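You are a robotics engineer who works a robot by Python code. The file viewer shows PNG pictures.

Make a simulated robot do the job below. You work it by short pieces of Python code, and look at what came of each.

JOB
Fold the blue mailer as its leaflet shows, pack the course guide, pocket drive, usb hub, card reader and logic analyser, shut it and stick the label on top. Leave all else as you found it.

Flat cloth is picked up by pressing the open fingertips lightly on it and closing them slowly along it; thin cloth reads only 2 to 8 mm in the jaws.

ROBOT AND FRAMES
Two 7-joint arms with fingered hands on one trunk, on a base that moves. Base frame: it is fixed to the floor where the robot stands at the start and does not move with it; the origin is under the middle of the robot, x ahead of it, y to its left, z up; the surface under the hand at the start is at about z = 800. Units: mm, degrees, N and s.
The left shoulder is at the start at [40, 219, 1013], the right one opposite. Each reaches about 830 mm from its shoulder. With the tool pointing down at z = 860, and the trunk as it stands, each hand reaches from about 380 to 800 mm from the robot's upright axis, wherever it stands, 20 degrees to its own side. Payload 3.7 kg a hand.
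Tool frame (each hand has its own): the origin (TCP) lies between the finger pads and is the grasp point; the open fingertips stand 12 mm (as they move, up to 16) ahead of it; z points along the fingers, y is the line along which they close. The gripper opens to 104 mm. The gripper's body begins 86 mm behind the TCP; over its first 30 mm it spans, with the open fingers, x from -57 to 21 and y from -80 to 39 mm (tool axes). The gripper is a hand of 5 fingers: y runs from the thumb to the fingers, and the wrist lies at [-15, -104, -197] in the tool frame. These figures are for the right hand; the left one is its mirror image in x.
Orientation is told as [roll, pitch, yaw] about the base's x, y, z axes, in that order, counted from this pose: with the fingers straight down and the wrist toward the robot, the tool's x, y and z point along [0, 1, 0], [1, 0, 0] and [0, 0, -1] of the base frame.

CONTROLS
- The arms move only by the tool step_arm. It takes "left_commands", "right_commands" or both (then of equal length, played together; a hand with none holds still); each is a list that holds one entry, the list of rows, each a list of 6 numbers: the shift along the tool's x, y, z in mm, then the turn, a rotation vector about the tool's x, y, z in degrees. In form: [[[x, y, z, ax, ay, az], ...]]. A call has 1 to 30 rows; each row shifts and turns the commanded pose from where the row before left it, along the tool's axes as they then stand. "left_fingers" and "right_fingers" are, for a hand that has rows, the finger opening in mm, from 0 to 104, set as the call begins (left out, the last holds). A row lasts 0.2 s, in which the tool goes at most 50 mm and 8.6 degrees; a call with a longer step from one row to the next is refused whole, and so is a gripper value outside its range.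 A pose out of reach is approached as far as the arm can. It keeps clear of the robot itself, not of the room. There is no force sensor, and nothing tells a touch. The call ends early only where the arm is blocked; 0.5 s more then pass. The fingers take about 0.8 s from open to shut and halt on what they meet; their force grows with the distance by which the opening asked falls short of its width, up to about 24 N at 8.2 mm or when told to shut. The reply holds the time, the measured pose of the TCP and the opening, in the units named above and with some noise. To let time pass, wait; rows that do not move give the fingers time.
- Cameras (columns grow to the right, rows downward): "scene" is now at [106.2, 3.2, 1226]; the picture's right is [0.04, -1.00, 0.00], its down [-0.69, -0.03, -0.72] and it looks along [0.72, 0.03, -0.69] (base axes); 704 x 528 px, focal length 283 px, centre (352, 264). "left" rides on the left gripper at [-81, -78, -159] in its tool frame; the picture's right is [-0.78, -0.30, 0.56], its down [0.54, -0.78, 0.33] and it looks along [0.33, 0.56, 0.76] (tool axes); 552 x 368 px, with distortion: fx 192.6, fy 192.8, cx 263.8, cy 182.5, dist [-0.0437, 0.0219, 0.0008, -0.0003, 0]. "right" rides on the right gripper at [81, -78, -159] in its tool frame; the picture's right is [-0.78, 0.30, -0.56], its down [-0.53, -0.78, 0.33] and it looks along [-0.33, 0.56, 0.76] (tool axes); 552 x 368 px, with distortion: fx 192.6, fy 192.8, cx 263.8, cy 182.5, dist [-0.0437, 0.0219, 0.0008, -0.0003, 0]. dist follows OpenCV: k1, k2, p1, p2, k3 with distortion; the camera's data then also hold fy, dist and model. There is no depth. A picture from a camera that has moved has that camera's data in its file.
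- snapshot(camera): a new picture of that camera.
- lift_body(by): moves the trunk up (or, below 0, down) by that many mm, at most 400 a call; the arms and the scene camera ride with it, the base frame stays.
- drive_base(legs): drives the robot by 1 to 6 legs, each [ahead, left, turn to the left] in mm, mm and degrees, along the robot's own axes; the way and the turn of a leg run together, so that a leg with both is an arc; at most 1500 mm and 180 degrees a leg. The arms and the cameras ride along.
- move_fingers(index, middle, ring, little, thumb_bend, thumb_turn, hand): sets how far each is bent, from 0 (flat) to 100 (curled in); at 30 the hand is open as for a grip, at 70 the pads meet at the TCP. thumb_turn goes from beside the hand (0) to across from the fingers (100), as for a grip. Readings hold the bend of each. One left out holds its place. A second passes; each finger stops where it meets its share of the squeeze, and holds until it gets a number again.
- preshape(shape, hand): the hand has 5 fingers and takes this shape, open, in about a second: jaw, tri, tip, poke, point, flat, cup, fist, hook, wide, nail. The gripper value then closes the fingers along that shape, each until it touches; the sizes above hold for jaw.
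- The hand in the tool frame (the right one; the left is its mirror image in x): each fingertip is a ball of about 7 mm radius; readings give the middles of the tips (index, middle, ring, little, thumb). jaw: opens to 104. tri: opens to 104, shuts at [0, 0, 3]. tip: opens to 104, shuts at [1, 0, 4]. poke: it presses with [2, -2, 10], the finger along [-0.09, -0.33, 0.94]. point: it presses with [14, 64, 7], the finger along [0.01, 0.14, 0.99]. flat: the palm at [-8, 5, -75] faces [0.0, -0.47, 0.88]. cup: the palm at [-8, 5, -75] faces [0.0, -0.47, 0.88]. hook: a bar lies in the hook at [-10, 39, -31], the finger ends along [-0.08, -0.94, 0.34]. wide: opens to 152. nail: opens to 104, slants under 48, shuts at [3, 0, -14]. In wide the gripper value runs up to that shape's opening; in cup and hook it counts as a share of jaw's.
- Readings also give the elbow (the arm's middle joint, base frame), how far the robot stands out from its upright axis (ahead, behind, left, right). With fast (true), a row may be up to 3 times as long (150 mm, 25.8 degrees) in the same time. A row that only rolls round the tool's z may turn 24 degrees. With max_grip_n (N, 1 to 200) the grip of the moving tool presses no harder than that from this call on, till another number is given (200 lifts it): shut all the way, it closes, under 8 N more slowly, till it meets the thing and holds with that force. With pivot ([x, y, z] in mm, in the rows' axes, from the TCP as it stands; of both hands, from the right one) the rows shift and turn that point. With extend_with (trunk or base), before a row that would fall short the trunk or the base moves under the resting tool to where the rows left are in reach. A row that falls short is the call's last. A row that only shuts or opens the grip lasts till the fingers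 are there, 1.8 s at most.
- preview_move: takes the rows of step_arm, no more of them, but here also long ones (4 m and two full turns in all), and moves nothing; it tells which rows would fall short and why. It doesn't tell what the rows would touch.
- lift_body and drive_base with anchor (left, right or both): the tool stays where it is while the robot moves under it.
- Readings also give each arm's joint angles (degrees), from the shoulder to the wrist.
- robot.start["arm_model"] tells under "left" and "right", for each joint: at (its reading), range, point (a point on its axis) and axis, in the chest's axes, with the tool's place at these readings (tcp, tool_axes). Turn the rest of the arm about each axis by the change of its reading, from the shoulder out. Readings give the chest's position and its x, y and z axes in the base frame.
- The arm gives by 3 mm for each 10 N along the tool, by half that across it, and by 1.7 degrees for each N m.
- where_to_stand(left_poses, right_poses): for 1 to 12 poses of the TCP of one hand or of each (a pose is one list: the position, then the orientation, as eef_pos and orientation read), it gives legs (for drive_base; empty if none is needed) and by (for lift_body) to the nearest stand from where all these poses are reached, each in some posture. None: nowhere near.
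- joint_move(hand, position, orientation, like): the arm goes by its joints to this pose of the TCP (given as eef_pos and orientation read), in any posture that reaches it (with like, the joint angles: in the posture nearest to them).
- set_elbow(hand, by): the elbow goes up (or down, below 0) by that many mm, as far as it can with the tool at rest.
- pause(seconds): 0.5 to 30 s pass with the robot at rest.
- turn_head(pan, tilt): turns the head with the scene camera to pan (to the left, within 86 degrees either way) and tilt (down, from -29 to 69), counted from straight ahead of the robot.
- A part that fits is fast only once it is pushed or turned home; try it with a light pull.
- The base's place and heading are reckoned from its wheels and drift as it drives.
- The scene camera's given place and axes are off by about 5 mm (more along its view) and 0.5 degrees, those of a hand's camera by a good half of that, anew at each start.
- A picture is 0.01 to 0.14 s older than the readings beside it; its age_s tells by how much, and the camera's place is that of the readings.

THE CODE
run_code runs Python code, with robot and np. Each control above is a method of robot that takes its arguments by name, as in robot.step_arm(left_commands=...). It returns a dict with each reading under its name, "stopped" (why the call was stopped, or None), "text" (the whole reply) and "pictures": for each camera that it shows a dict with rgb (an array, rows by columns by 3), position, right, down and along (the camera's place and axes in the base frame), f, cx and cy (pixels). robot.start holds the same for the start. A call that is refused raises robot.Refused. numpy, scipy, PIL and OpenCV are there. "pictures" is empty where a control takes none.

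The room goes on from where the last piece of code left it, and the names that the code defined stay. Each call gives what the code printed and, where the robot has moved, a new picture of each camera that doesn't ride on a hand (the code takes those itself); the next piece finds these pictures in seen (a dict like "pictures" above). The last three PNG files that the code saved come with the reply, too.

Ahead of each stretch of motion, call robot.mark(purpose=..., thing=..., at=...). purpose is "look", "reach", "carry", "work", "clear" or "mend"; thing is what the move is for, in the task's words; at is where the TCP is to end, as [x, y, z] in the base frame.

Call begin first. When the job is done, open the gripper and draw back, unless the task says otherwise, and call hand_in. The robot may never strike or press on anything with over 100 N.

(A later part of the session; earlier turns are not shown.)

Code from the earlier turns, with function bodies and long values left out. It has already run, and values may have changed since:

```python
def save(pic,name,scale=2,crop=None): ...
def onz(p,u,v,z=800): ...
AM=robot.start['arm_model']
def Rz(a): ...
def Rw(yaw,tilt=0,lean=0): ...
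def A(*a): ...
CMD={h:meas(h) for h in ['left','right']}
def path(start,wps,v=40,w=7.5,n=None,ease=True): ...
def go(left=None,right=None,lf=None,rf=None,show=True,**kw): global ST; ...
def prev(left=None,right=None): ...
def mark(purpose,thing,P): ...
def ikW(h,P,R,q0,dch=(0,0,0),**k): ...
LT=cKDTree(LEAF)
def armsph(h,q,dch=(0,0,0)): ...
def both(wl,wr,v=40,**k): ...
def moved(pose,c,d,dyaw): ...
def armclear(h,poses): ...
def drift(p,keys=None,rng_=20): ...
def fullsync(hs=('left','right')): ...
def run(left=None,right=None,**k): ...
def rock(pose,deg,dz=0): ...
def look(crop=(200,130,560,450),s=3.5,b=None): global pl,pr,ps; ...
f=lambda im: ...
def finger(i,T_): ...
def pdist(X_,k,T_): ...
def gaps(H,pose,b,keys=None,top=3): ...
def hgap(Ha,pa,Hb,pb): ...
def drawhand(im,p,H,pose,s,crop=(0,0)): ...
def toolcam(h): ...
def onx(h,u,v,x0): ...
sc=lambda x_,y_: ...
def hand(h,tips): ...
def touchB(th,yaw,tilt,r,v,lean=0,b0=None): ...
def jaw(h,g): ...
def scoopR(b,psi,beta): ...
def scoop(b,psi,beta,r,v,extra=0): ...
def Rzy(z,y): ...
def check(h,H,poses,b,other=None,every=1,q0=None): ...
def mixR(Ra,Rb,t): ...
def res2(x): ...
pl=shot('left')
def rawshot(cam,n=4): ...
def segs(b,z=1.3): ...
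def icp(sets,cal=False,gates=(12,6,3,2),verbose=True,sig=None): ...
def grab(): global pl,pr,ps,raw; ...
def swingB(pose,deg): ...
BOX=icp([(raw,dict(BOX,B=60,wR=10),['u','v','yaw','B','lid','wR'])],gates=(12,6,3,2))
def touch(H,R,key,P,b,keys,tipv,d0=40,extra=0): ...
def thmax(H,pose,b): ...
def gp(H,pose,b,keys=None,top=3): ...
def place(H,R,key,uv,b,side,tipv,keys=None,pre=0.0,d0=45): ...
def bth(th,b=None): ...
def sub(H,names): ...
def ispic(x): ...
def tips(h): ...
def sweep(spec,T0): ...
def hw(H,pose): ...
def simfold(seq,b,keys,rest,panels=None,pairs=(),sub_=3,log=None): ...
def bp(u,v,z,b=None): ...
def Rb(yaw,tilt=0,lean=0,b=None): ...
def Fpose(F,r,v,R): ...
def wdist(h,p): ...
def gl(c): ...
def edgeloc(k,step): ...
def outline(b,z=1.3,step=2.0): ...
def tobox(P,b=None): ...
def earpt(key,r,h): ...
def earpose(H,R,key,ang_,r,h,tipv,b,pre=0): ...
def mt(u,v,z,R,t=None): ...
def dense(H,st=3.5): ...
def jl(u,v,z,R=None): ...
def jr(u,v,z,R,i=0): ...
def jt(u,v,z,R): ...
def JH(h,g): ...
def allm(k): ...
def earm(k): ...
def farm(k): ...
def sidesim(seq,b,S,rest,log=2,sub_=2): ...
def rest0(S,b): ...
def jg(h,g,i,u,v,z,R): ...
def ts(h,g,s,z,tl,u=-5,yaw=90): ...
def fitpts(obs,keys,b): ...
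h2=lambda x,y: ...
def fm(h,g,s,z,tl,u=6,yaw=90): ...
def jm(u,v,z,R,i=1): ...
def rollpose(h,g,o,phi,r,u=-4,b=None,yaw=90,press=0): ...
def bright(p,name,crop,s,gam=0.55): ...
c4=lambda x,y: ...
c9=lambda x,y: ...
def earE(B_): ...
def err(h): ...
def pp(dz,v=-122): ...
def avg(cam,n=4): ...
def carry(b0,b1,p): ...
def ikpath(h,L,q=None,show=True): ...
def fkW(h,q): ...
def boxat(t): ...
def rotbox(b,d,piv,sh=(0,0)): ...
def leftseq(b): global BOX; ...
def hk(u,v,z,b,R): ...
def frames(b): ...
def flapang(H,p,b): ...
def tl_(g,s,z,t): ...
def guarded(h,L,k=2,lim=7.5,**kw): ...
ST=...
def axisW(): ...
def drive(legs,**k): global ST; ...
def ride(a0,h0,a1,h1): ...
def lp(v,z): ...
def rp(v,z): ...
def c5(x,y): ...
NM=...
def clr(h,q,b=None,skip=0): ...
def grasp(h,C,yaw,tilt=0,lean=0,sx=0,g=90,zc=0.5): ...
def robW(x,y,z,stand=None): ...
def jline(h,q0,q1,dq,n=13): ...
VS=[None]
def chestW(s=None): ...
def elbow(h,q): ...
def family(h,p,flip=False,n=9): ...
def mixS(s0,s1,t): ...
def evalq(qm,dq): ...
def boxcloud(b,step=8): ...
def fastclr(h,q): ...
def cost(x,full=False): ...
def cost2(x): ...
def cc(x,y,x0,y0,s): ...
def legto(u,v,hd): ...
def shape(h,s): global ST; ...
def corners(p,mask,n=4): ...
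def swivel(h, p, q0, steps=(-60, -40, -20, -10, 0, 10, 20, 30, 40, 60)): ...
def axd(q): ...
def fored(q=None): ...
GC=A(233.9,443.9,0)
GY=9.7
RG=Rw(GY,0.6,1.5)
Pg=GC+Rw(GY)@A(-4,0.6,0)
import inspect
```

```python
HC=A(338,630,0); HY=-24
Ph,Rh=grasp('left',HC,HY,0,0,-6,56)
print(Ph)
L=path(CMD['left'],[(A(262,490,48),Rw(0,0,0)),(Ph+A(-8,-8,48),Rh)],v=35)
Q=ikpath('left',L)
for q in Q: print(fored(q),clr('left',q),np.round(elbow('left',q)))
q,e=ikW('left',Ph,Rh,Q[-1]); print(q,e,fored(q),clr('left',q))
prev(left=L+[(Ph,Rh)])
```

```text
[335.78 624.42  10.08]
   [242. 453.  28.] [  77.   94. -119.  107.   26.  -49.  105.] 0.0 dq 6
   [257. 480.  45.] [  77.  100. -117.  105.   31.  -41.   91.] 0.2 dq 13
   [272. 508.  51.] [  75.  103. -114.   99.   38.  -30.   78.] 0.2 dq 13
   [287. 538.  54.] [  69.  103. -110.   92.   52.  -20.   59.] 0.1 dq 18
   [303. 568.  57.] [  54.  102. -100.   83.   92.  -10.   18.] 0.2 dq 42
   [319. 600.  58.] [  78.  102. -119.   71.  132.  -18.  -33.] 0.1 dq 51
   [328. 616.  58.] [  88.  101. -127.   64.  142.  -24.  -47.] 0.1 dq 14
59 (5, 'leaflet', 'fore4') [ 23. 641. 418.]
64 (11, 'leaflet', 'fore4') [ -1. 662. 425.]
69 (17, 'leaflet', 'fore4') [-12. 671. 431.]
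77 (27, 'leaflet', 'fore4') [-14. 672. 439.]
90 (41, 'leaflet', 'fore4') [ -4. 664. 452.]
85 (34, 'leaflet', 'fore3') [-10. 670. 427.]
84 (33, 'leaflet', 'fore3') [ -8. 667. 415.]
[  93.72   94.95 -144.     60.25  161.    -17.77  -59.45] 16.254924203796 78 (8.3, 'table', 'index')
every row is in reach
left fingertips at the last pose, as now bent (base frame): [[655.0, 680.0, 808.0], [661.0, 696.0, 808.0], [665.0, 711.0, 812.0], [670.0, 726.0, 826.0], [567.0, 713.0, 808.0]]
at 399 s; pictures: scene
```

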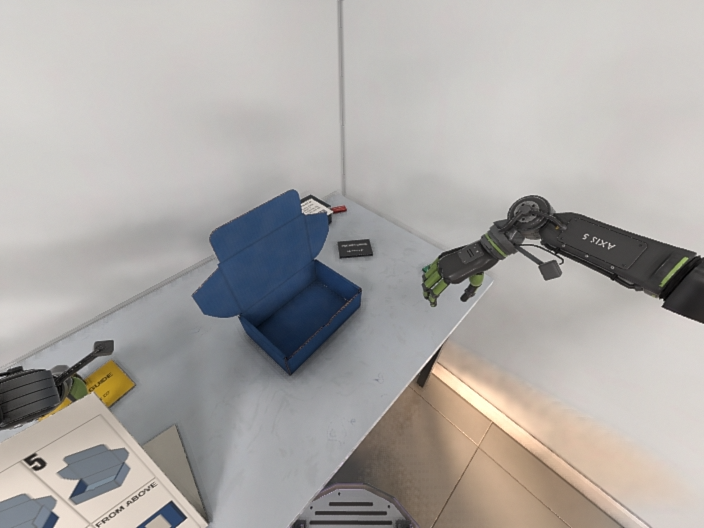

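```python
for tilt in (-8,0,8,14):
  for lean in (-14,-7,0,7,14):
    P_,R_=grasp('left',HC,HY,tilt,lean,-6,56)
    L=path(CMD['left'],[(A(262,490,48),Rw(5,tilt/2,lean/2)),(P_+A(-8,-8,48),R_),(P_,R_)],v=20)
    Q=ikpath('left',L,show=False); Qa=np.array(Q)
    e=np.linalg.norm(fkW('left',Q[-1])[0]-P_)
    T=jaw('left',44)@R_.T+P_
    print(tilt,lean,np.round(Q[-1]),round(e,1),'maxq6',round(Qa[:,5].max()),'dq',round(np.abs(np.diff(Qa,axis=0)).max()),'fored',min(fored(q) for q in Q[2:]),fored(Q[-1]),'z',np.round(T[[0,1,2,4],2]))
```

```text
-8 -14 [  94.   92. -144.   51.  161.  -35.  -52.] 26.9 maxq6 -19 dq 32 fored 66 99 z [12.  7.  7. 19.]
-8 -7 [  91.   90. -144.   52.  161.  -31.  -53.] 16.3 maxq6 -22 dq 25 fored 69 101 z [ 9.  7.  9. 18.]
-8 0 [ 32.  87. -85.  47. 161. -30. -56.] 0.1 maxq6 -25 dq 52 fored 72 95 z [ 7.  7. 10. 16.]
-8 7 [  79.   90. -130.   57.  142.  -20.  -41.] 0.2 maxq6 -20 dq 18 fored 74 98 z [ 7.  9. 14. 17.]
-8 14 [  72.   92. -121.   64.  103.  -16.   -8.] 0.1 maxq6 -16 dq 13 fored 77 94 z [ 7. 11. 18. 17.]
0 -14 [  99.   98. -144.   58.  161.  -28.  -56.] 31.4 maxq6 -9 dq 60 fored 59 74 z [11.  6.  6. 10.]
0 -7 [  96.   97. -144.   59.  161.  -23.  -58.] 21.7 maxq6 -10 dq 50 fored 62 78 z [8. 6. 8. 9.]
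0 0 [  94.   95. -144.   60.  161.  -18.  -59.] 12.4 maxq6 -11 dq 40 fored 65 78 z [ 6.  6. 10.  7.]
0 7 [  92.   94. -144.   62.  161.  -11.  -62.] 3.1 maxq6 -11 dq 34 fored 67 77 z [ 6.  8. 14.  8.]
0 14 [  69.   93. -123.   67.  119.   -3.  -22.] 0.2 maxq6 -3 dq 20 fored 69 77 z [ 6. 10. 18.  9.]
8 -14 [  43.   80. -128.   35.   56.   50.   85.] 0.1 maxq6 50 dq 13 fored 50 68 z [15. 11. 11.  7.]
8 -7 [  44.   87. -117.   47.   48.   37.   76.] 0.1 maxq6 37 dq 11 fored 54 71 z [14. 12. 14.  7.]
8 0 [  50.   90. -118.   56.   50.   26.   65.] 0.1 maxq6 26 dq 10 fored 57 70 z [14. 13. 18.  7.]
8 7 [  80.   94. -140.   64.   53.   15.   50.] 0.3 maxq6 15 dq 16 fored 60 63 z [13. 15. 21.  7.]
8 14 [  89.   97. -144.   69.   90.    7.    4.] 0.1 maxq6 7 dq 73 fored 46 54 z [12. 16. 24.  7.]
14 -14 [  51.   80. -144.   40.   75.   53.   74.] 0.1 maxq6 53 dq 28 fored 41 64 z [21. 17. 17.  7.]
14 -7 [  63.   86. -144.   50.   69.   42.   62.] 0.1 maxq6 42 dq 34 fored 44 64 z [21. 19. 21.  7.]
14 0 [  73.   91. -144.   58.   68.   31.   49.] 0.1 maxq6 31 dq 56 fored 38 59 z [20. 20. 24.  7.]
14 7 [  80.   94. -144.   65.   75.   23.   30.] 0.2 maxq6 23 dq 65 fored 35 51 z [19. 21. 27.  7.]
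14 14 [  84.   97. -144.   70.   95.   18.    1.] 0.1 maxq6 18 dq 81 fored 24 44 z [18. 22. 30.  7.]
at 399 s; pictures: none, as the robot has not moved
```

```python
for yaw in (-24,-16,-8):
 for tilt,lean in ((-4,6),(-2,6),(0,6),(-4,10),(0,10),(3,-4),(5,-4)):
    P_,R_=grasp('left',HC,yaw,tilt,lean,-6,56)
    L=path(CMD['left'],[(A(262,490,48),Rw(5,tilt*1.5 if tilt>0 else tilt,lean/2)),(P_+A(-8,-8,48),R_),(P_,R_)],v=20)
    Q=ikpath('left',L,show=False); Qa=np.array(Q)
    e=np.linalg.norm(fkW('left',Q[-1])[0]-P_)
    T=jaw('left',44)@R_.T+P_
    print(yaw,tilt,lean,np.round(Q[-1]),round(e,1),'maxq6',round(Qa[:,5].max()),'dq',round(np.abs(np.diff(Qa,axis=0)).max()),'fored',min(fored(q) for q in Q[2:]),fored(Q[-1]),'z',np.round(T[[0,1,2,4],2]))
```

```text
-24 -4 6 [  90.   91. -144.   58.  159.  -17.  -57.] 0.2 maxq6 -17 dq 20 fored 74 89 z [ 6.  8. 14. 12.]
-24 -2 6 [  91.   93. -144.   60.  161.  -15.  -60.] 1.8 maxq6 -15 dq 25 fored 70 83 z [ 6.  8. 13. 10.]
-24 0 6 [  92.   94. -144.   62.  161.  -12.  -61.] 4.3 maxq6 -12 dq 34 fored 67 77 z [ 6.  8. 13.  8.]
-24 -4 10 [  81.   92. -133.   62.  137.  -12.  -38.] 0.2 maxq6 -12 dq 18 fored 75 86 z [ 6.  9. 16. 13.]
-24 0 10 [  92.   94. -144.   64.  156.   -8.  -58.] 0.2 maxq6 -8 dq 27 fored 68 75 z [ 6.  9. 15.  8.]
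-24 3 -4 [  2.  87. -65.  49.  23.  30.  90.] 0.1 maxq6 30 dq 26 fored 54 74 z [ 8.  7. 10.  6.]
-24 5 -4 [  39.   88. -107.   50.   37.   31.   81.] 0.1 maxq6 31 dq 11 fored 46 75 z [11.  9. 12.  6.]
-16 -4 6 [  79.   92. -131.   61.  134.  -13.  -26.] 0.1 maxq6 -13 dq 15 fored 74 89 z [ 6.  8. 14. 12.]
-16 -2 6 [  80.   92. -133.   62.  139.  -10.  -31.] 0.1 maxq6 -10 dq 17 fored 70 84 z [ 6.  8. 13. 10.]
-16 0 6 [  86.   93. -139.   63.  147.   -8.  -40.] 0.2 maxq6 -8 dq 21 fored 67 78 z [ 6.  8. 13.  8.]
-16 -4 10 [  71.   92. -122.   65.  103.  -12.    2.] 0.2 maxq6 -12 dq 12 fored 75 88 z [ 6.  9. 16. 13.]
-16 0 10 [  61.   93. -116.   67.   97.   -5.    9.] 0.1 maxq6 -5 dq 14 fored 68 81 z [ 6.  9. 15.  8.]
-16 3 -4 [ -0.  90. -64.  55.  31.  21.  90.] 0.1 maxq6 21 dq 32 fored 54 77 z [ 8.  7. 10.  6.]
-16 5 -4 [  39.   90. -104.   57.   42.   21.   80.] 0.1 maxq6 21 dq 12 fored 47 74 z [11.  9. 12.  6.]
-8 -4 6 [  72.   92. -123.   64.  103.  -13.   11.] 0.1 maxq6 -13 dq 10 fored 74 90 z [ 6.  8. 14. 12.]
-8 -2 6 [  68.   92. -120.   65.   97.  -10.   17.] 0.1 maxq6 -10 dq 10 fored 70 86 z [ 6.  8. 13. 10.]
-8 0 6 [  63.   93. -117.   66.   87.   -6.   28.] 0.1 maxq6 -6 dq 10 fored 67 82 z [ 6.  8. 13.  8.]
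-8 -4 10 [  71.   92. -121.   66.   80.  -16.   31.] 0.1 maxq6 -16 dq 9 fored 75 90 z [ 6.  9. 16. 13.]
-8 0 10 [  68.   93. -120.   69.   59.  -11.   53.] 0.1 maxq6 -11 dq 7 fored 68 81 z [ 6.  9. 15.  8.]
-8 3 -4 [ -3.  92. -61.  61.  42.  13.  86.] 0.1 maxq6 13 dq 34 fored 54 79 z [ 8.  7. 10.  6.]
-8 5 -4 [  42.   92. -105.   62.   51.   12.   75.] 0.1 maxq6 12 dq 13 fored 47 73 z [11.  9. 12.  6.]
at 399 s; pictures: none, as the robot has not moved
```

```python
P_,R_=grasp('left',HC,-16,-2,8,-6,60)
L=path(CMD['left'],[(A(262,490,46),Rw(4,-2,5)),(P_+A(-8,-8,42),R_)],v=30)
Q=ikpath('left',L); print([fored(q) for q in Q])
mark('reach','usb hub',P_)
run(left=L,lf=60,max_grip_n=200)
grab(); save(pl,'l.png',2); print(fored())
pl_hub=pl
```

```text
[241. 451.  26.] [  77.   93. -119.  107.   28.  -52.  105.] 0.0 dq 6
   [254. 474.  41.] [  78.   96. -117.  105.   33.  -49.   93.] 0.0 dq 12
   [266. 498.  47.] [  78.   99. -115.  101.   38.  -44.   82.] 0.0 dq 10
   [280. 523.  50.] [  77.  101. -114.   97.   42.  -38.   73.] 0.1 dq 10
   [293. 549.  52.] [  76.  102. -113.   92.   48.  -31.   62.] 0.1 dq 11
   [307. 575.  53.] [  73.  102. -112.   85.   58.  -24.   47.] 0.3 dq 15
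   [321. 602.  54.] [  69.  101. -110.   78.   78.  -18.   24.] 0.1 dq 23
   [329. 616.  54.] [  69.  100. -111.   73.   93.  -16.    7.] 0.1 dq 17
[61, 70, 75, 78, 81, 86, 92, 94]
left P [326.9 616.2  54.6] err [-1.8  0.   0.6] rot err [-0.1  0.  -0.1] gap 59.4 wide elbow [ -2. 663. 433.] q [66.7, 100.6, -109.0, 74.3, 93.0, -16.5, 7.5]
    tips(tool) [[-5.9, 37.1, 3.6], [11.3, 37.5, 4.2], [27.1, 37.6, 0.8], [42.0, 39.8, -10.7], [0.4, -37.8, 2.9]]
    index [360.9 600.9  48.9] middle [366.1 617.3  50.7] thumb [290.7 627.3  53.1]
right P [-201.4 -204.7  145.2] err [ 1.4  1.2 -0.3] rot err [0.  0.1 0. ] gap 55.5 jaw elbow [-532. -206.  386.] q [79.7, 49.5, -89.6, 79.2, -56.9, 69.6, 101.9]
    tips(tool) [[6.3, 35.2, 3.7], [-11.3, 35.0, 3.8], [-26.8, 36.2, 0.2], [-42.0, 37.3, -12.4], [0.1, -35.7, 3.1]]
    index [-184.7 -172.9  142.6] middle [-170.9 -183.9  142.5] thumb [-223.3 -232.7  141. ]
t 401.7 stopped None chest [-387.8  293.5  424. ]
92
at 402 s; pictures: scene, l.png
```

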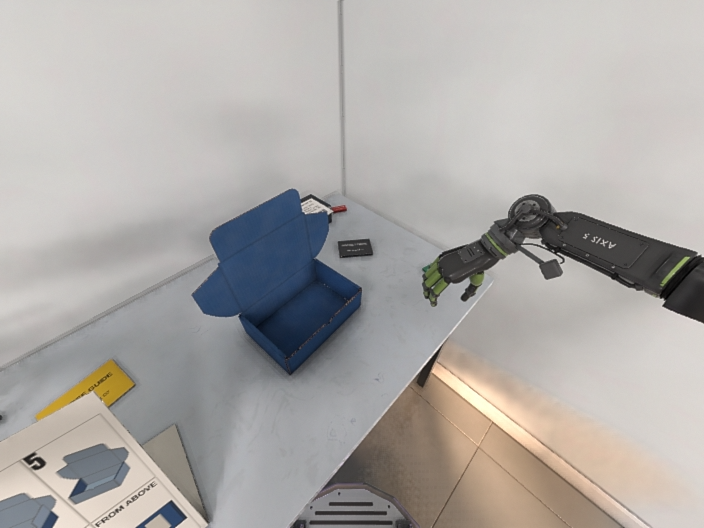

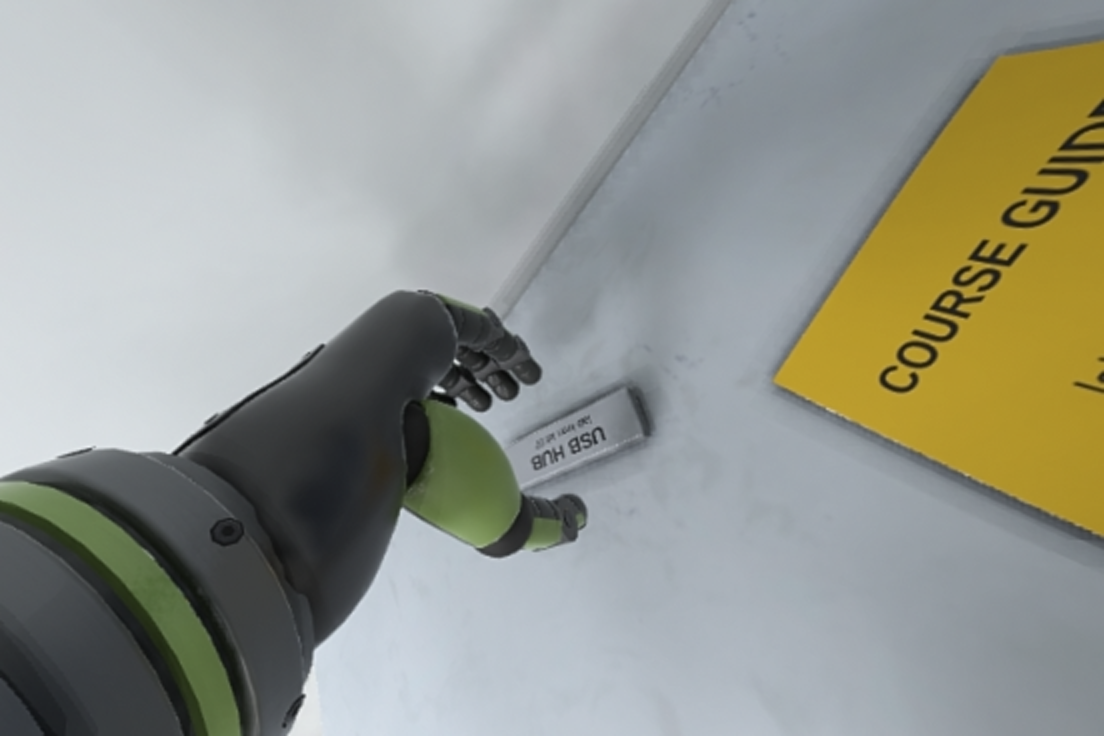

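```python
bright(pl,'l.png',(235,175,345,260),9,0.9)
bright(pl,'l2.png',(375,160,552,290),6,0.8)
print(pl['position'])
```

```text
[231.32 540.84 202.71]
at 402 s; pictures: l.png, l2.png
```

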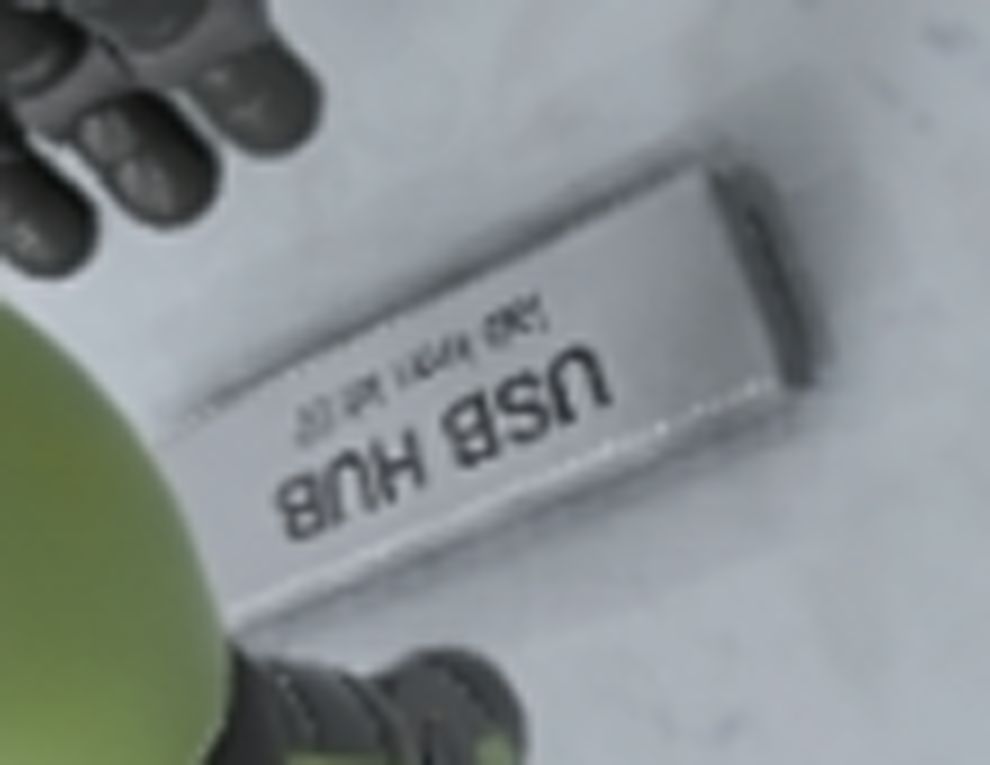

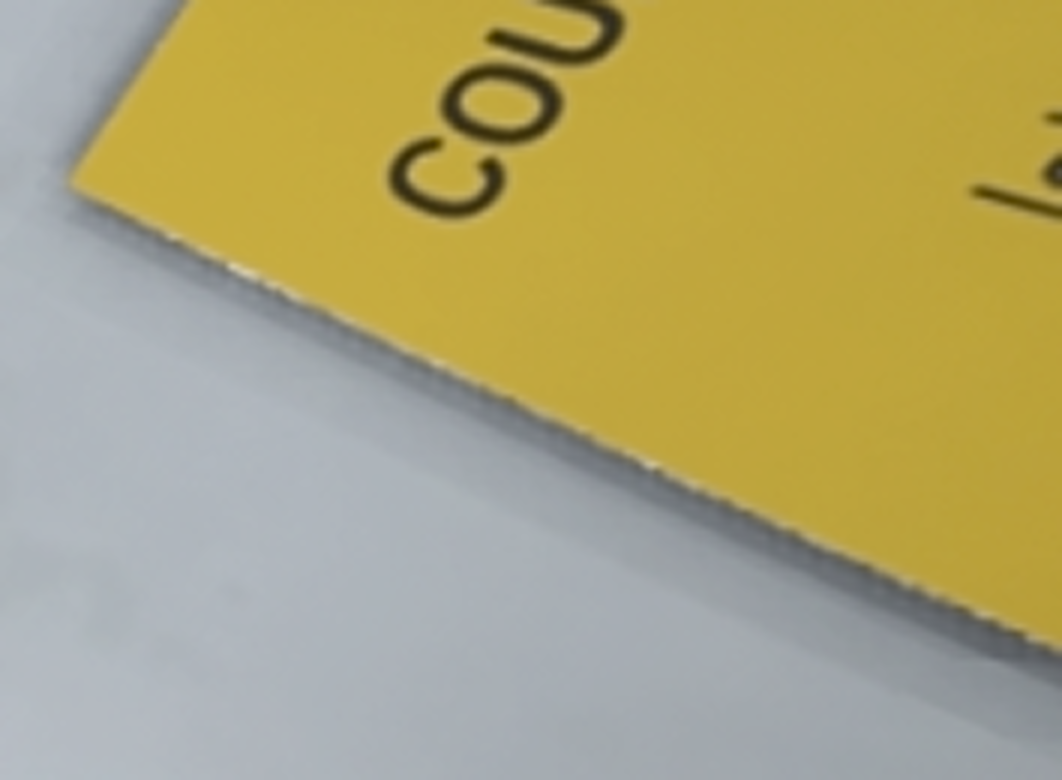

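```python
C=lambda x,y,z:onz(pl,*cc(x,y,235,175,9),z)
for z in (8,10):
    a,b,c_,d_=C(705,163,z),C(780,378,z),C(215,400,z),C(235,612,z)
    t=C(440,410,z)
    print(z,np.round([a,b,c_,d_,t],1),np.linalg.norm(a-b),np.degrees(np.arctan2(*(c_-a)[1::-1]))-90,np.degrees(np.arctan2(*(d_-b)[1::-1]))-90)
print(C(740,175,-2),C(815,385,-2))
print(np.round([onz(pl,*cc(68,183,375,160,6),1),onz(pl,500.5,27.5,1),onz(pl,*cc(1060,650,375,160,6),1)],1))
```

```text
8 [[332.7 577.6   8. ]
 [307.1 589.6   8. ]
 [368.4 654.8   8. ]
 [342.5 671.4   8. ]
 [338.6 626.7   8. ]] 28.242279330742416 -24.83370491239434 -23.423696584572752
10 [[331.6 577.2  10. ]
 [306.3 589.1  10. ]
 [367.  653.6  10. ]
 [341.4 670.   10. ]
 [337.4 625.8  10. ]] 27.952185307926406 -24.833704912394296 -23.42369658457268
[332.97 577.43  -2.  ] [307.19 589.59  -2.  ]
[[281.5 529.7   1. ]
 [307.3 383.6   1. ]
 [190.8 513.8   1. ]]
at 402 s; pictures: none, as the robot has not moved
```

```python
HC=A(338.9,626.8,0)
P_,R_=grasp('left',HC,-18,-1,7,-3,30,zc=0.3)
P_[2]-=0.0
print(P_, np.round(jaw('left',56)@R_.T+P_,1))
L=path(CMD['left'],[(P_+A(-1,-1,16),R_),(P_,R_,10)],v=20)
Q=ikpath('left',L); print([fored(q) for q in Q])
mark('reach','usb hub',P_)
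run(left=L,lf=52)
```

```text
[338.37 623.82  10.86] [[370.  607.6   5.6]
 [374.9 624.4   7.6]
 [381.2 638.5  13.3]
 [387.2 651.1  28. ]
 [304.8 635.    8.9]]
   [332. 619.  46.] [  68.   99. -112.   71.  100.  -15.    1.] 0.2 dq 7
   [337. 622.  31.] [  72.   96. -119.   67.  118.  -12.  -15.] 0.3 dq 18
   [338. 623.  21.] [  76.   94. -126.   65.  130.  -11.  -27.] 0.2 dq 13
   [338. 624.  13.] [  79.   93. -132.   63.  140.  -10.  -35.] 0.2 dq 9
   [338. 624.  11.] [  81.   93. -134.   63.  143.   -9.  -38.] 0.3 dq 4
[90, 86, 82, 81, 81]
left P [338.3 623.1  11.8] err [-0.1 -0.8  0.9] rot err [ 0.2 -0.1  0.2] gap 51.1 wide elbow [ 22. 639. 412.] q [80.7, 93.1, -133.2, 63.3, 140.1, -9.1, -35.1]
    tips(tool) [[-5.6, 32.6, 4.6], [11.0, 32.8, 4.6], [26.9, 34.7, -0.5], [42.0, 35.4, -11.3], [-0.2, -33.3, 3.2]]
    index [367.8 608.5   6. ] middle [373.  624.1   8.1] thumb [306.6 633.4   9.1]
right P [-201.7 -204.8  145.2] err [ 1.1  1.  -0.3] rot err [-0.1  0.1  0. ] gap 55.5 jaw elbow [-532. -206.  386.] q [79.7, 49.5, -89.6, 79.3, -56.9, 69.6, 101.9]
    tips(tool) [[6.3, 35.2, 3.7], [-11.3, 35.0, 3.8], [-26.8, 36.2, 0.2], [-42.0, 37.3, -12.4], [0.1, -35.7, 3.1]]
    index [-185.  -173.1  142.6] middle [-171.3 -184.   142.5] thumb [-223.6 -232.9  141. ]
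t 403.1 stopped None chest [-388.2  293.3  424.1]
at 403 s; pictures: scene
```

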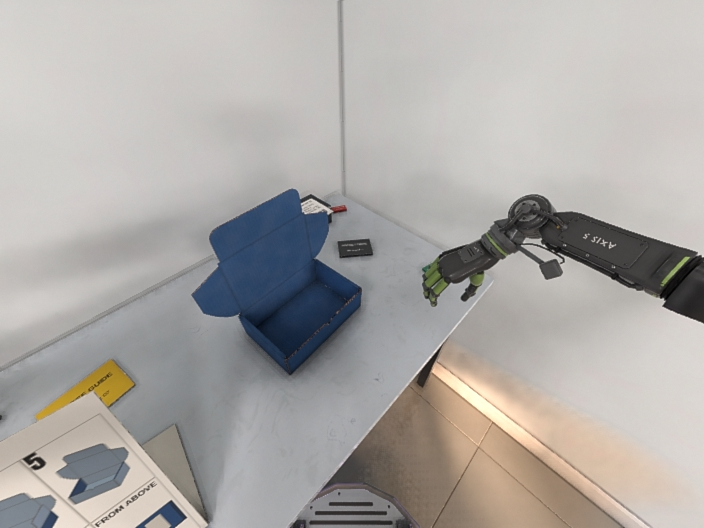

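```python
go(left=[(P_+A(0,0,-0.7),R_)],lf=14,max_grip_n=16)
grab(); bright(pl,'l.png',(200,130,400,320),5,0.9)
```

```text
left P [339.2 623.1  12.3] err [ 0.8 -0.8  2.1] rot err [ 0.3 -0.4 -0.1] gap 26.8 wide elbow [ 24. 637. 408.] q [81.8, 92.7, -134.7, 62.8, 143.0, -8.8, -37.8]
    tips(tool) [[-6.6, 19.7, 4.3], [12.1, 19.6, 3.9], [27.6, 17.3, 1.2], [42.1, 17.8, -11.4], [-1.0, -19.9, 2.1]]
    index [356.  611.3   6.9] middle [361.7 628.9   9.8] thumb [320.  628.5  10.3]
right P [-201.8 -205.1  145.1] err [ 1.   0.7 -0.4] rot err [-0.1  0.1  0. ] gap 55.5 jaw elbow [-532. -206.  386.] q [79.7, 49.5, -89.6, 79.2, -56.9, 69.6, 102.0]
    tips(tool) [[6.3, 35.2, 3.7], [-11.3, 35.0, 3.8], [-26.8, 36.2, 0.2], [-42.0, 37.3, -12.4], [0.1, -35.7, 3.1]]
    index [-185.1 -173.4  142.5] middle [-171.3 -184.3  142.4] thumb [-223.7 -233.2  140.9]
t 404.4 stopped None chest [-387.1  291.7  424.3]
at 404 s; pictures: scene, l.png
```

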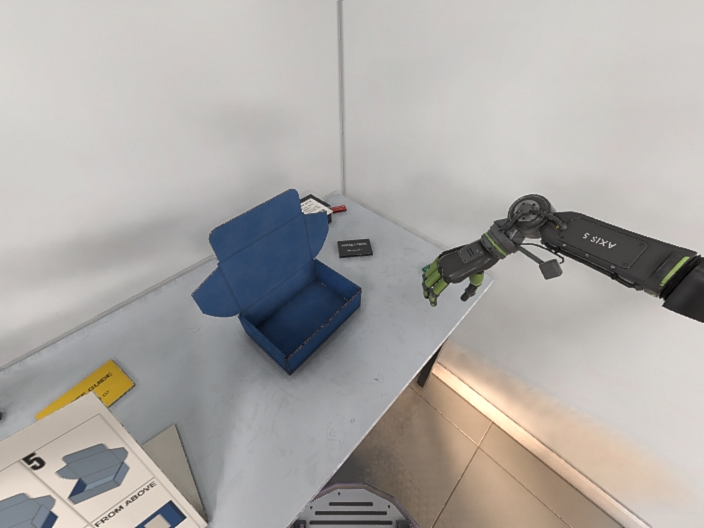

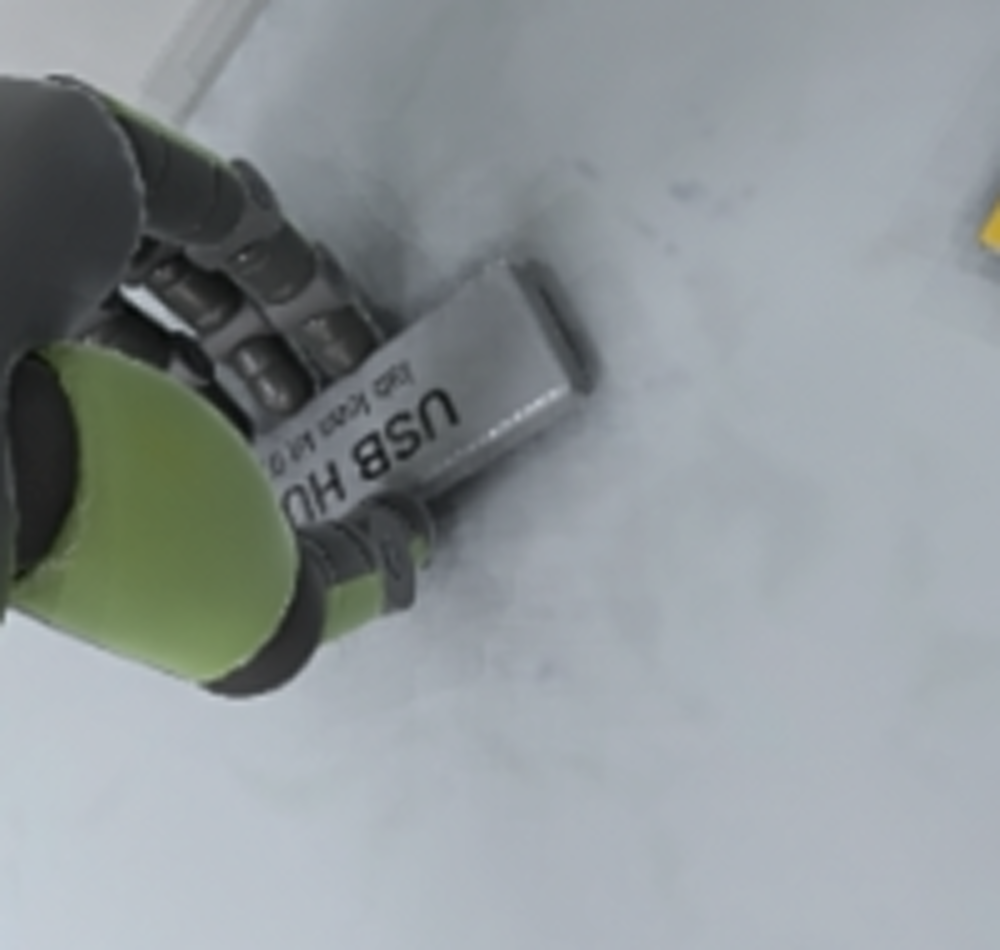

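```python
mark('carry','usb hub',P_+A(0,0,22))
go(left=[(P_+A(0,0,z),R_) for z in (4,11,22)])
grab(); bright(pl,'l.png',(200,130,400,320),5,0.9)
```

```text
left P [338.6 624.5  33.6] err [0.2 0.7 0.7] rot err [0.2 0.  0.1] gap 25.6 wide elbow [ 14. 649. 420.] q [74.1, 96.5, -121.0, 66.3, 120.9, -12.6, -19.5]
    tips(tool) [[-6.6, 19.7, 4.3], [10.9, 20.6, 3.9], [27.1, 15.9, 0.3], [42.1, 17.8, -11.4], [-1.0, -19.9, 2.1]]
    index [355.4 612.8  28.1] middle [361.6 629.   30.7] thumb [319.3 629.9  31.8]
right P [-201.7 -204.7  145.3] err [ 1.1  1.1 -0.2] rot err [-0.1  0.1  0. ] gap 55.5 jaw elbow [-532. -206.  386.] q [79.7, 49.6, -89.6, 79.3, -56.9, 69.6, 101.9]
    tips(tool) [[6.3, 35.2, 3.7], [-11.3, 35.0, 3.8], [-26.8, 36.2, 0.2], [-42.0, 37.3, -12.4], [0.1, -35.7, 3.1]]
    index [-185.  -173.   142.7] middle [-171.3 -184.   142.6] thumb [-223.6 -232.8  141.1]
t 405.4 stopped None chest [-386.9  292.9  425.4]
at 405 s; pictures: scene, l.png
```

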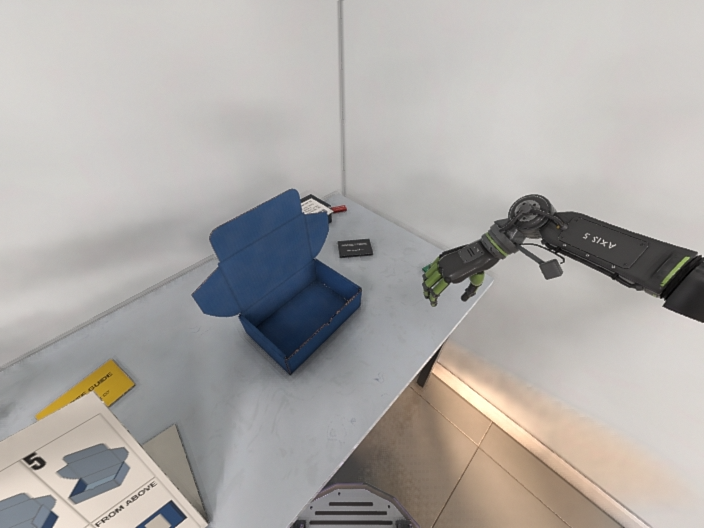

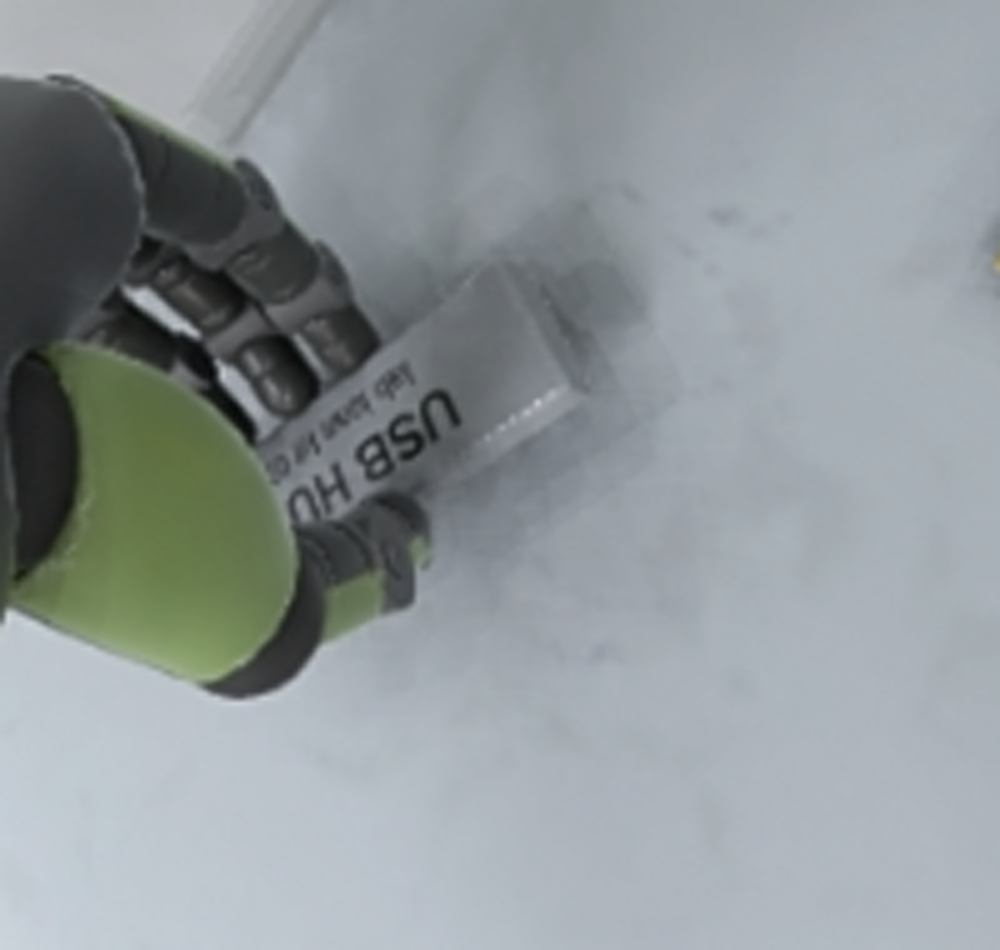

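```python
BT=boxcloud(BOX)
GC=A(242.7,447.5,0); GY=10
def gpose(u,v,gy,dl=20,off=-15,z=10,tilt=0,lean=0):
    return A(u,v,z)+Rw(gy)@A(off,0,0),Rw(gy+dl,tilt,lean)
def dragpath(dl,vend=130,v=25):
    W=[(228,360,20),(160,285,35),(60,250,52),(-40,235,66),(-130,(235+vend)/2+15,78),(-217,vend,90)]
    s=gpose(GC[0],GC[1],GY,dl)
    return [s]+path(s,[gpose(*w,dl) for w in W],v=v)
def trunkd(h,q):
    c,r_=armsph(h,q); a=chestW()[0]; n=len(c)-11
    return (np.linalg.norm(c[:n,:2]-a[:2],axis=1)-r_[:n]).min()
rg=np.array(AM['right']['range'])
res=[]
import time; t0=time.time()
for st in [(-392,293,10),(-392,293,25),(-392,293,40),(-420,330,30),(-420,260,30),(-400,380,25),(-440,300,45)]:
  VS[0]=(*st,426)
  for dl in (10,25):
    L=dragpath(dl,v=45)
    for fl in (False,True):
      for q0 in family('right',L[0],fl,5):
        Q=np.array(ikpath('right',L,q0,show=False))
        e=max(np.linalg.norm(fkW('right',q)[0]-p[0]) for q,p in zip(Q,L))
        if e>1: continue
        res.append((round(min(fastclr2(q) for q in Q)) if 'fastclr2' in globals() else 0,st,dl,Q))
  print(st,len(res),round(time.time()-t0))
VS[0]=None
def obs(h,q):
    c,r_=armsph(h,q); a=LT.query(c)[0]-r_; b=BT.query(c)[0]-r_
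    return round(a.min()),NM[a.argmin()],round(b.min()),NM[b.argmin()]
for _,st,dl,Q in res:
    VS[0]=(*st,426)
    O=[obs('right',q) for q in Q]
    print(st,dl,np.round(Q[0]).astype(int),np.round(Q[-1]).astype(int),'q6',round(np.abs(Q[:,5]).min()),'lim',round(np.minimum(Q-rg[:,0],rg[:,1]-Q).min()),min(O)[:2],min(o[2:] for o in O),round(min(trunkd('right',q) for q in Q)))
VS[0]=None
```

```text
35 -88  69  40 -48  65] [  41  101 -121  134   20    0   -3] q6 0 lim 10 (41, 'index') (-17, 'fore6') 236
(-420, 330, 30) 10 [ 47  30 -55  69  27 -58  47] [  41  101 -121  134  -24    0   42] q6 0 lim 10 (41, 'index') (-17, 'fore6') 236
(-420, 330, 30) 10 [ 52  33 -65  69  31 -55  53] [  41  101 -121  134  -10    0   28] q6 0 lim 10 (41, 'index') (-17, 'fore6') 236
(-420, 330, 30) 10 [ 41  25 -40  69  20 -61  38] [  42  101 -122  134  -52    0   69] q6 0 lim 10 (40, 'fore4') (-17, 'fore6') 236
(-420, 330, 30) 25 [  81   34 -120   67   58  -26   59] [  76  106 -144  133   94  -23  -87] q6 4 lim 3 (40, 'index') (-39, 'fore6') 229
(-420, 330, 30) 25 [  90   27 -141   67   60  -17   74] [  76  106 -144  133   94  -23  -87] q6 4 lim 3 (40, 'index') (-39, 'fore6') 229
(-420, 330, 30) 25 [  71   37 -101   67   54  -34   49] [  57  102 -129  133   98  -16  -89] q6 16 lim 11 (40, 'index') (-39, 'fore6') 229
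(-420, 330, 30) 25 [ 59  37 -79  67  47 -42  38] [  31   99 -106  133  105  -11  -94] q6 11 lim 11 (40, 'index') (-39, 'fore6') 229
(-420, 330, 30) 25 [ 66  37 -90  67  51 -38  44] [  44  100 -118  133  101  -13  -91] q6 13 lim 11 (40, 'index') (-39, 'fore6') 229
(-420, 330, 30) 25 [ 48  33 -57  67  40 -49  28] [   8   99  -85  133  113   -7 -101] q6 7 lim 11 (40, 'index') (-39, 'fore6') 229
(-420, 330, 30) 25 [ 54  35 -68  67  44 -46  33] [ 19  99 -95 133 108  -9 -97] q6 9 lim 11 (40, 'index') (-39, 'fore6') 229
(-420, 330, 30) 25 [ 42  28 -41  67  33 -54  19] [  -3   99  -76  133  121   -6 -109] q6 5 lim 11 (40, 'index') (-39, 'fore6') 229
(-420, 260, 30) 10 [  78   20 -116   55   56  -39   75] [  68   89 -144  139   -2  -16   27] q6 16 lim 3 (41, 'index') (-17, 'fore6') 202
(-420, 260, 30) 10 [  88   12 -144   55   71  -27   85] [  68   89 -144  139   -2  -16   27] q6 16 lim 3 (36, 'fore4') (-17, 'fore6') 202
(-420, 260, 30) 10 [ 70  22 -98  55  46 -46  67] [  49   89 -124  139    0  -16   25] q6 16 lim 5 (41, 'index') (-17, 'fore6') 202
(-420, 260, 30) 10 [ 61  22 -77  55  35 -52  57] [ 24  89 -99 139   1 -16  24] q6 16 lim 5 (41, 'index') (-17, 'fore6') 202
(-420, 260, 30) 10 [ 53  18 -57  55  24 -56  48] [ -3  89 -72 139   2 -16  22] q6 16 lim 5 (41, 'index') (-17, 'fore6') 202
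(-420, 260, 30) 10 [ 57  21 -68  55  30 -54  53] [ 12  89 -87 139   2 -16  23] q6 16 lim 5 (41, 'index') (-17, 'fore6') 202
(-420, 260, 30) 10 [ 48  14 -43  55  16 -59  40] [-29  89 -46 139   4 -16  21] q6 16 lim 5 (40, 'fore4') (-17, 'fore6') 202
(-420, 260, 30) 25 [  79   22 -117   55   66  -29   53] [  74   87 -144  138   48  -16  -28] q6 8 lim 3 (40, 'index') (-39, 'fore6') 192
(-420, 260, 30) 25 [  88   15 -144   54   80  -17   62] [  74   87 -144  138   48  -16  -28] q6 4 lim 3 (40, 'index') (-39, 'fore6') 192
(-420, 260, 30) 25 [  71   25 -100   55   57  -36   46] [  60   88 -130  138   50  -17  -31] q6 17 lim 6 (40, 'index') (-39, 'fore6') 192
(-420, 260, 30) 25 [ 62  24 -78  55  47 -43  37] [  34   88 -102  138   52  -17  -33] q6 17 lim 6 (40, 'index') (-39, 'fore6') 192
(-420, 260, 30) 25 [ 53  21 -58  55  37 -49  28] [  8  88 -76 138  53 -18 -35] q6 18 lim 6 (40, 'index') (-39, 'fore6') 192
(-420, 260, 30) 25 [ 58  24 -70  55  43 -45  34] [ 23  88 -92 138  52 -18 -34] q6 18 lim 6 (40, 'index') (-39, 'fore6') 192
(-420, 260, 30) 25 [ 48  17 -43  55  29 -53  21] [-15  88 -53 138  54 -19 -37] q6 19 lim 6 (40, 'index') (-39, 'fore6') 192
(-400, 380, 25) 10 [  81   34 -119   75   45  -38   81] [  75  116 -144  130  107  -24 -100] q6 9 lim 3 (41, 'index') (-17, 'fore6') 255
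(-400, 380, 25) 10 [  89   28 -136   75   47  -31   93] [  75  116 -144  130  107  -24 -100] q6 9 lim 3 (41, 'index') (-17, 'fore6') 255
(-400, 380, 25) 10 [  70   37 -100   75   41  -45   70] [  71  114 -142  130  111  -20 -103] q6 12 lim 5 (41, 'index') (-17, 'fore6') 255
(-400, 380, 25) 10 [ 57  37 -78  75  35 -52  58] [  57  108 -133  130  125  -13 -115] q6 4 lim 13 (41, 'index') (-17, 'fore6') 255
(-400, 380, 25) 10 [ 63  37 -88  75  38 -49  64] [  61  110 -136  130  120  -15 -111] q6 7 lim 11 (41, 'index') (-17, 'fore6') 255
(-400, 380, 25) 10 [ 45  33 -56  75  28 -58  46] [-12 103 -76 130  50  12 -34] q6 3 lim 13 (41, 'index') (-17, 'fore6') 255
(-400, 380, 25) 10 [ 50  35 -65  75  31 -56  51] [-17 103 -71 130  54  13 -37] q6 3 lim 13 (41, 'index') (-17, 'fore6') 255
(-400, 380, 25) 10 [ 38  27 -41  75  21 -62  36] [  0 102 -86 130  38  10 -23] q6 2 lim 13 (40, 'fore4') (-17, 'fore6') 255
(-400, 380, 25) 25 [  82   36 -121   73   54  -26   61] [  69  109 -137  129  106  -28 -105] q6 7 lim 8 (40, 'index') (-39, 'fore6') 250
(-400, 380, 25) 25 [  89   31 -135   73   52  -20   73] [  69  109 -137  129  106  -28 -105] q6 5 lim 3 (40, 'index') (-39, 'fore6') 250
(-400, 380, 25) 25 [  71   39 -102   73   52  -34   49] [  57  106 -128  129  111  -23 -109] q6 17 lim 14 (40, 'index') (-39, 'fore6') 250
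(-400, 380, 25) 25 [ 59  39 -80  73  47 -42  38] [  34  102 -110  129  122  -17 -118] q6 17 lim 14 (40, 'index') (-39, 'fore6') 250
(-400, 380, 25) 25 [ 65  39 -90  73  49 -38  43] [  45  104 -119  129  117  -20 -113] q6 19 lim 14 (40, 'index') (-39, 'fore6') 250
(-400, 380, 25) 25 [ 47  35 -58  73  41 -50  26] [  14  102  -92  130  134  -14 -128] q6 13 lim 14 (40, 'index') (-39, 'fore6') 250
(-400, 380, 25) 25 [ 52  37 -68  73  44 -46  32] [  23  102 -100  130  129  -15 -123] q6 15 lim 14 (40, 'index') (-39, 'fore6') 250
(-400, 380, 25) 25 [ 39  30 -42  73  35 -55  17] [   2  102  -82  130  144  -12 -137] q6 11 lim 14 (40, 'index') (-39, 'fore6') 250
(-440, 300, 45) 10 [  82   49 -121   76   45  -39   88] [  51  106 -144  134  -94  -15  112] q6 8 lim 3 (41, 'index') (-17, 'fore6') 238
(-440, 300, 45) 10 [  90   45 -136   76   46  -33   97] [  51  106 -144  134  -94  -15  112] q6 8 lim 3 (41, 'index') (-17, 'fore6') 238
(-440, 300, 45) 10 [  69   52 -100   76   41  -45   78] [  51  106 -144  134  -94  -15  112] q6 8 lim 3 (41, 'index') (-17, 'fore6') 238
(-440, 300, 45) 10 [  77   51 -113   76   43  -41   84] [  51  106 -144  134  -94  -15  112] q6 8 lim 3 (41, 'index') (-17, 'fore6') 238
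(-440, 300, 45) 10 [ 54  52 -75  76  36 -51  67] [  51  106 -144  134  -94  -15  112] q6 11 lim 3 (41, 'index') (-17, 'fore6') 238
(-440, 300, 45) 10 [ 60  52 -85  76  38 -49  71] [  51  106 -144  134  -94  -15  112] q6 8 lim 3 (41, 'index') (-17, 'fore6') 238
(-440, 300, 45) 10 [ 40  47 -50  76  29 -57  56] [  12   99 -111  134  -90  -26  111] q6 11 lim 9 (41, 'index') (-17, 'fore6') 238
(-440, 300, 45) 10 [ 45  49 -59  76  32 -55  60] [  24  100 -122  134  -90  -23  111] q6 11 lim 9 (41, 'index') (-17, 'fore6') 238
(-440, 300, 45) 10 [ 31  40 -31  76  22 -62  45] [ -9  98 -92 134 -89 -29 111] q6 11 lim 9 (41, 'index') (-17, 'fore6') 238
(-440, 300, 45) 25 [  83   51 -123   74   50  -26   70] [  61  110 -144  133  128   -5 -120] q6 5 lim 3 (40, 'index') (-39, 'fore6') 229
(-440, 300, 45) 25 [  89   48 -136   74   49  -22   79] [  61  110 -144  133  128   -5 -120] q6 5 lim 3 (40, 'index') (-39, 'fore6') 229
(-440, 300, 45) 25 [  71   54 -103   74   49  -33   59] [  61  110 -144  133  128   -5 -120] q6 3 lim 3 (40, 'index') (-39, 'fore6') 229
(-440, 300, 45) 25 [  77   53 -113   74   50  -29   64] [  61  110 -144  133  128   -5 -120] q6 5 lim 3 (40, 'index') (-39, 'fore6') 229
(-440, 300, 45) 25 [ 55  54 -77  74  46 -40  48] [  36  103 -126  133   62    7  -51] q6 1 lim 11 (40, 'index') (-39, 'fore6') 229
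(-440, 300, 45) 25 [ 61  55 -87  74  48 -37  52] [  34  102 -123  133   65    8  -54] q6 1 lim 11 (40, 'index') (-39, 'fore6') 229
(-440, 300, 45) 25 [ 40  50 -51  74  41 -48  36] [ -5 100 -90 133  80  16 -66] q6 0 lim 11 (40, 'index') (-39, 'fore6') 229
(-440, 300, 45) 25 [ 45  52 -61  74  43 -45  41] [ -4 100 -90 133  80  16 -66] q6 1 lim 11 (40, 'index') (-39, 'fore6') 229
(-440, 300, 45) 25 [ 31  43 -32  74  35 -54  26] [  5 100 -99 133  78  14 -65] q6 1 lim 11 (40, 'index') (-39, 'fore6') 229
(-440, 300, 45) 25 [ 35  47 -41  74  38 -51  31] [ -2 100 -92 133  79  15 -66] q6 1 lim 11 (40, 'index') (-39, 'fore6') 229
at 405 s; pictures: none, as the robot has not moved
```

```python
from scipy.spatial import cKDTree
def gpoly(u,v,gy):
    R=Rz(gy); pts=[]
    cs=[(52.5,74),(-52.5,74),(-52.5,-74),(52.5,-74),(52.5,74)]
    for a,b in zip(cs,cs[1:]):
        for t in np.linspace(0,1,20): pts.append(A(u,v,0)+R@A(a[0]+(b[0]-a[0])*t,a[1]+(b[1]-a[1])*t,0))
    return np.array(pts)
PL=cKDTree(np.array([A(62,340,0)+(A(-128,362,0)-A(62,340,0))*t for t in np.linspace(0,1,50)]+[A(62,340,0)+(A(120,785,0)-A(62,340,0))*t for t in np.linspace(0,1,80)]))
def dragW(vend): return [(205,385,11),(165,305,17),(90,258,30),(-10,238,48),(-120,(238+vend)/2+25,70),(-217,vend,90)]
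def dragpath(dl,vend=130,v=25):
    s=gpose(GC[0],GC[1],GY,dl)
    return [s]+path(s,[gpose(*w,dl) for w in dragW(vend)],v=v)
def g_of(p,dl,off=-15):
    gy=np.degrees(np.arctan2(p[1][1,1],p[1][0,1]))-dl; c=p[0]-Rw(gy)@A(off,0,0); return c[0],c[1],gy
L=dragpath(8,50)
print([ (round(PL.query(gpoly(*g_of(p,8)))[0].min()),round(BT.query(gpoly(*g_of(p,8)))[0].min())) for p in L])
out=[]
for st in [(-420,260,30),(-440,260,35),(-460,280,45),(-430,300,30),(-400,380,25),(-420,350,25),(-410,310,18),(-480,250,55)]:
  VS[0]=(*st,426)
  for vend in (130,40):
    dl=8
    L=dragpath(dl,vend,v=45); L=L+path(L[-1],[(A(-240,vend,35),Rw(92)),(A(-265,vend,2),Rw(90))],v=30)
    F_=family('right',L[0],False,5)
    for q0 in F_:
        if not -110<q0[2]<-60: continue
        Q=np.array(ikpath('right',L,q0,show=False))
        e=max(np.linalg.norm(fkW('right',q)[0]-p[0]) for q,p in zip(Q,L))
        O=[obs('right',q) for q in Q]
        print(st,vend,round(e),np.round(Q[0]).astype(int),np.round(Q[-1]).astype(int),'q6',round(np.abs(Q[:,5]).min()),'lim',round(np.minimum(Q-rg[:,0],rg[:,1]-Q).min()),min(O)[:2],min(o[2:] for o in O),round(min(trunkd('right',q) for q in Q)))
        break
VS[0]=None
```

```text
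[(93, 237), (88, 227), (77, 206), (67, 185), (57, 161), (49, 136), (40, 111), (29, 91), (10, 73), (12, 57), (13, 45), (7, 38), (1, 34), (9, 31), (19, 28), (32, 23), (48, 14), (68, 12), (89, 21), (113, 31), (140, 42), (164, 54), (188, 68), (210, 82), (230, 98), (249, 115), (260, 124)]
(-420, 260, 30) 130 17 [ 70  22 -98  55  46 -47  69] [  46   77 -144  141  -50  -39   73] q6 15 lim 3 (42, 'fore4') (17, 'palm2') 154
(-420, 260, 30) 40 0 [ 70  22 -98  55  46 -47  69] [  43   98 -144  134   94   23  -81] q6 0 lim 3 (42, 'fore4') (18, 'wr0') 209
(-440, 260, 35) 130 13 [ 70  28 -98  56  47 -46  69] [  45   81 -144  141  -54  -39   78] q6 13 lim 3 (40, 'fore4') (17, 'palm2') 172
(-440, 260, 35) 40 0 [ 70  28 -98  56  47 -46  69] [  39   98 -144  132   88   28  -73] q6 5 lim 3 (40, 'fore4') (18, 'wr0') 223
(-460, 280, 45) 130 1 [ 69  47 -99  67  45 -44  75] [  34   87 -144  137  -74  -46   97] q6 11 lim 3 (43, 'fore4') (17, 'palm2') 199
(-460, 280, 45) 40 0 [ 69  47 -99  67  45 -44  75] [  24   93 -144  125   81   49  -62] q6 1 lim 3 (43, 'cam') (18, 'wr0') 253
(-430, 300, 30) 130 6 [ 70  28 -98  60  45 -46  69] [  47   89 -144  139  -59  -27   78] q6 6 lim 3 (40, 'fore4') (17, 'palm2') 183
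(-430, 300, 30) 40 0 [ 70  28 -98  60  45 -46  69] [  46  105 -144  128   61   18  -50] q6 2 lim 3 (40, 'fore4') (18, 'wr0') 247
(-400, 380, 25) 130 0 [ 70  37 -99  75  40 -47  72] [  46  102 -144  132   76   15  -68] q6 2 lim 3 (44, 'cam') (17, 'palm2') 221
(-400, 380, 25) 40 0 [ 70  37 -99  75  40 -47  72] [  48  113 -144  118   17   25  -12] q6 2 lim 3 (43, 'cam') (18, 'wr0') 298
(-420, 350, 25) 130 0 [ 70  30 -99  65  44 -45  68] [  31   97 -126  135  102   16  -88] q6 1 lim 5 (38, 'fore4') (17, 'palm2') 209
(-420, 350, 25) 40 0 [ 70  30 -99  65  44 -45  68] [   2  102 -106  123   55   29  -42] q6 4 lim 16 (38, 'fore4') (18, 'wr0') 282
(-410, 310, 18) 130 7 [ 70  12 -98  50  48 -44  61] [  58   87 -144  140  -29  -18   46] q6 13 lim 3 (32, 'fore4') (17, 'palm2') 173
(-410, 310, 18) 40 0 [ 70  12 -98  50  48 -44  61] [  64  110 -144  130  126  -10 -118] q6 10 lim 3 (32, 'fore4') (18, 'wr0') 242
(-480, 250, 55) 130 0 [  69   56 -100   67   47  -42   77] [  28   82 -144  136  -74  -59  103] q6 21 lim 3 (42, 'fore4') (17, 'palm2') 207
(-480, 250, 55) 40 0 [  69   56 -100   67   47  -42   77] [  14   84 -144  124  -91  -66  117] q6 14 lim 3 (42, 'fore4') (18, 'wr0') 249
at 405 s; pictures: none, as the robot has not moved
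```

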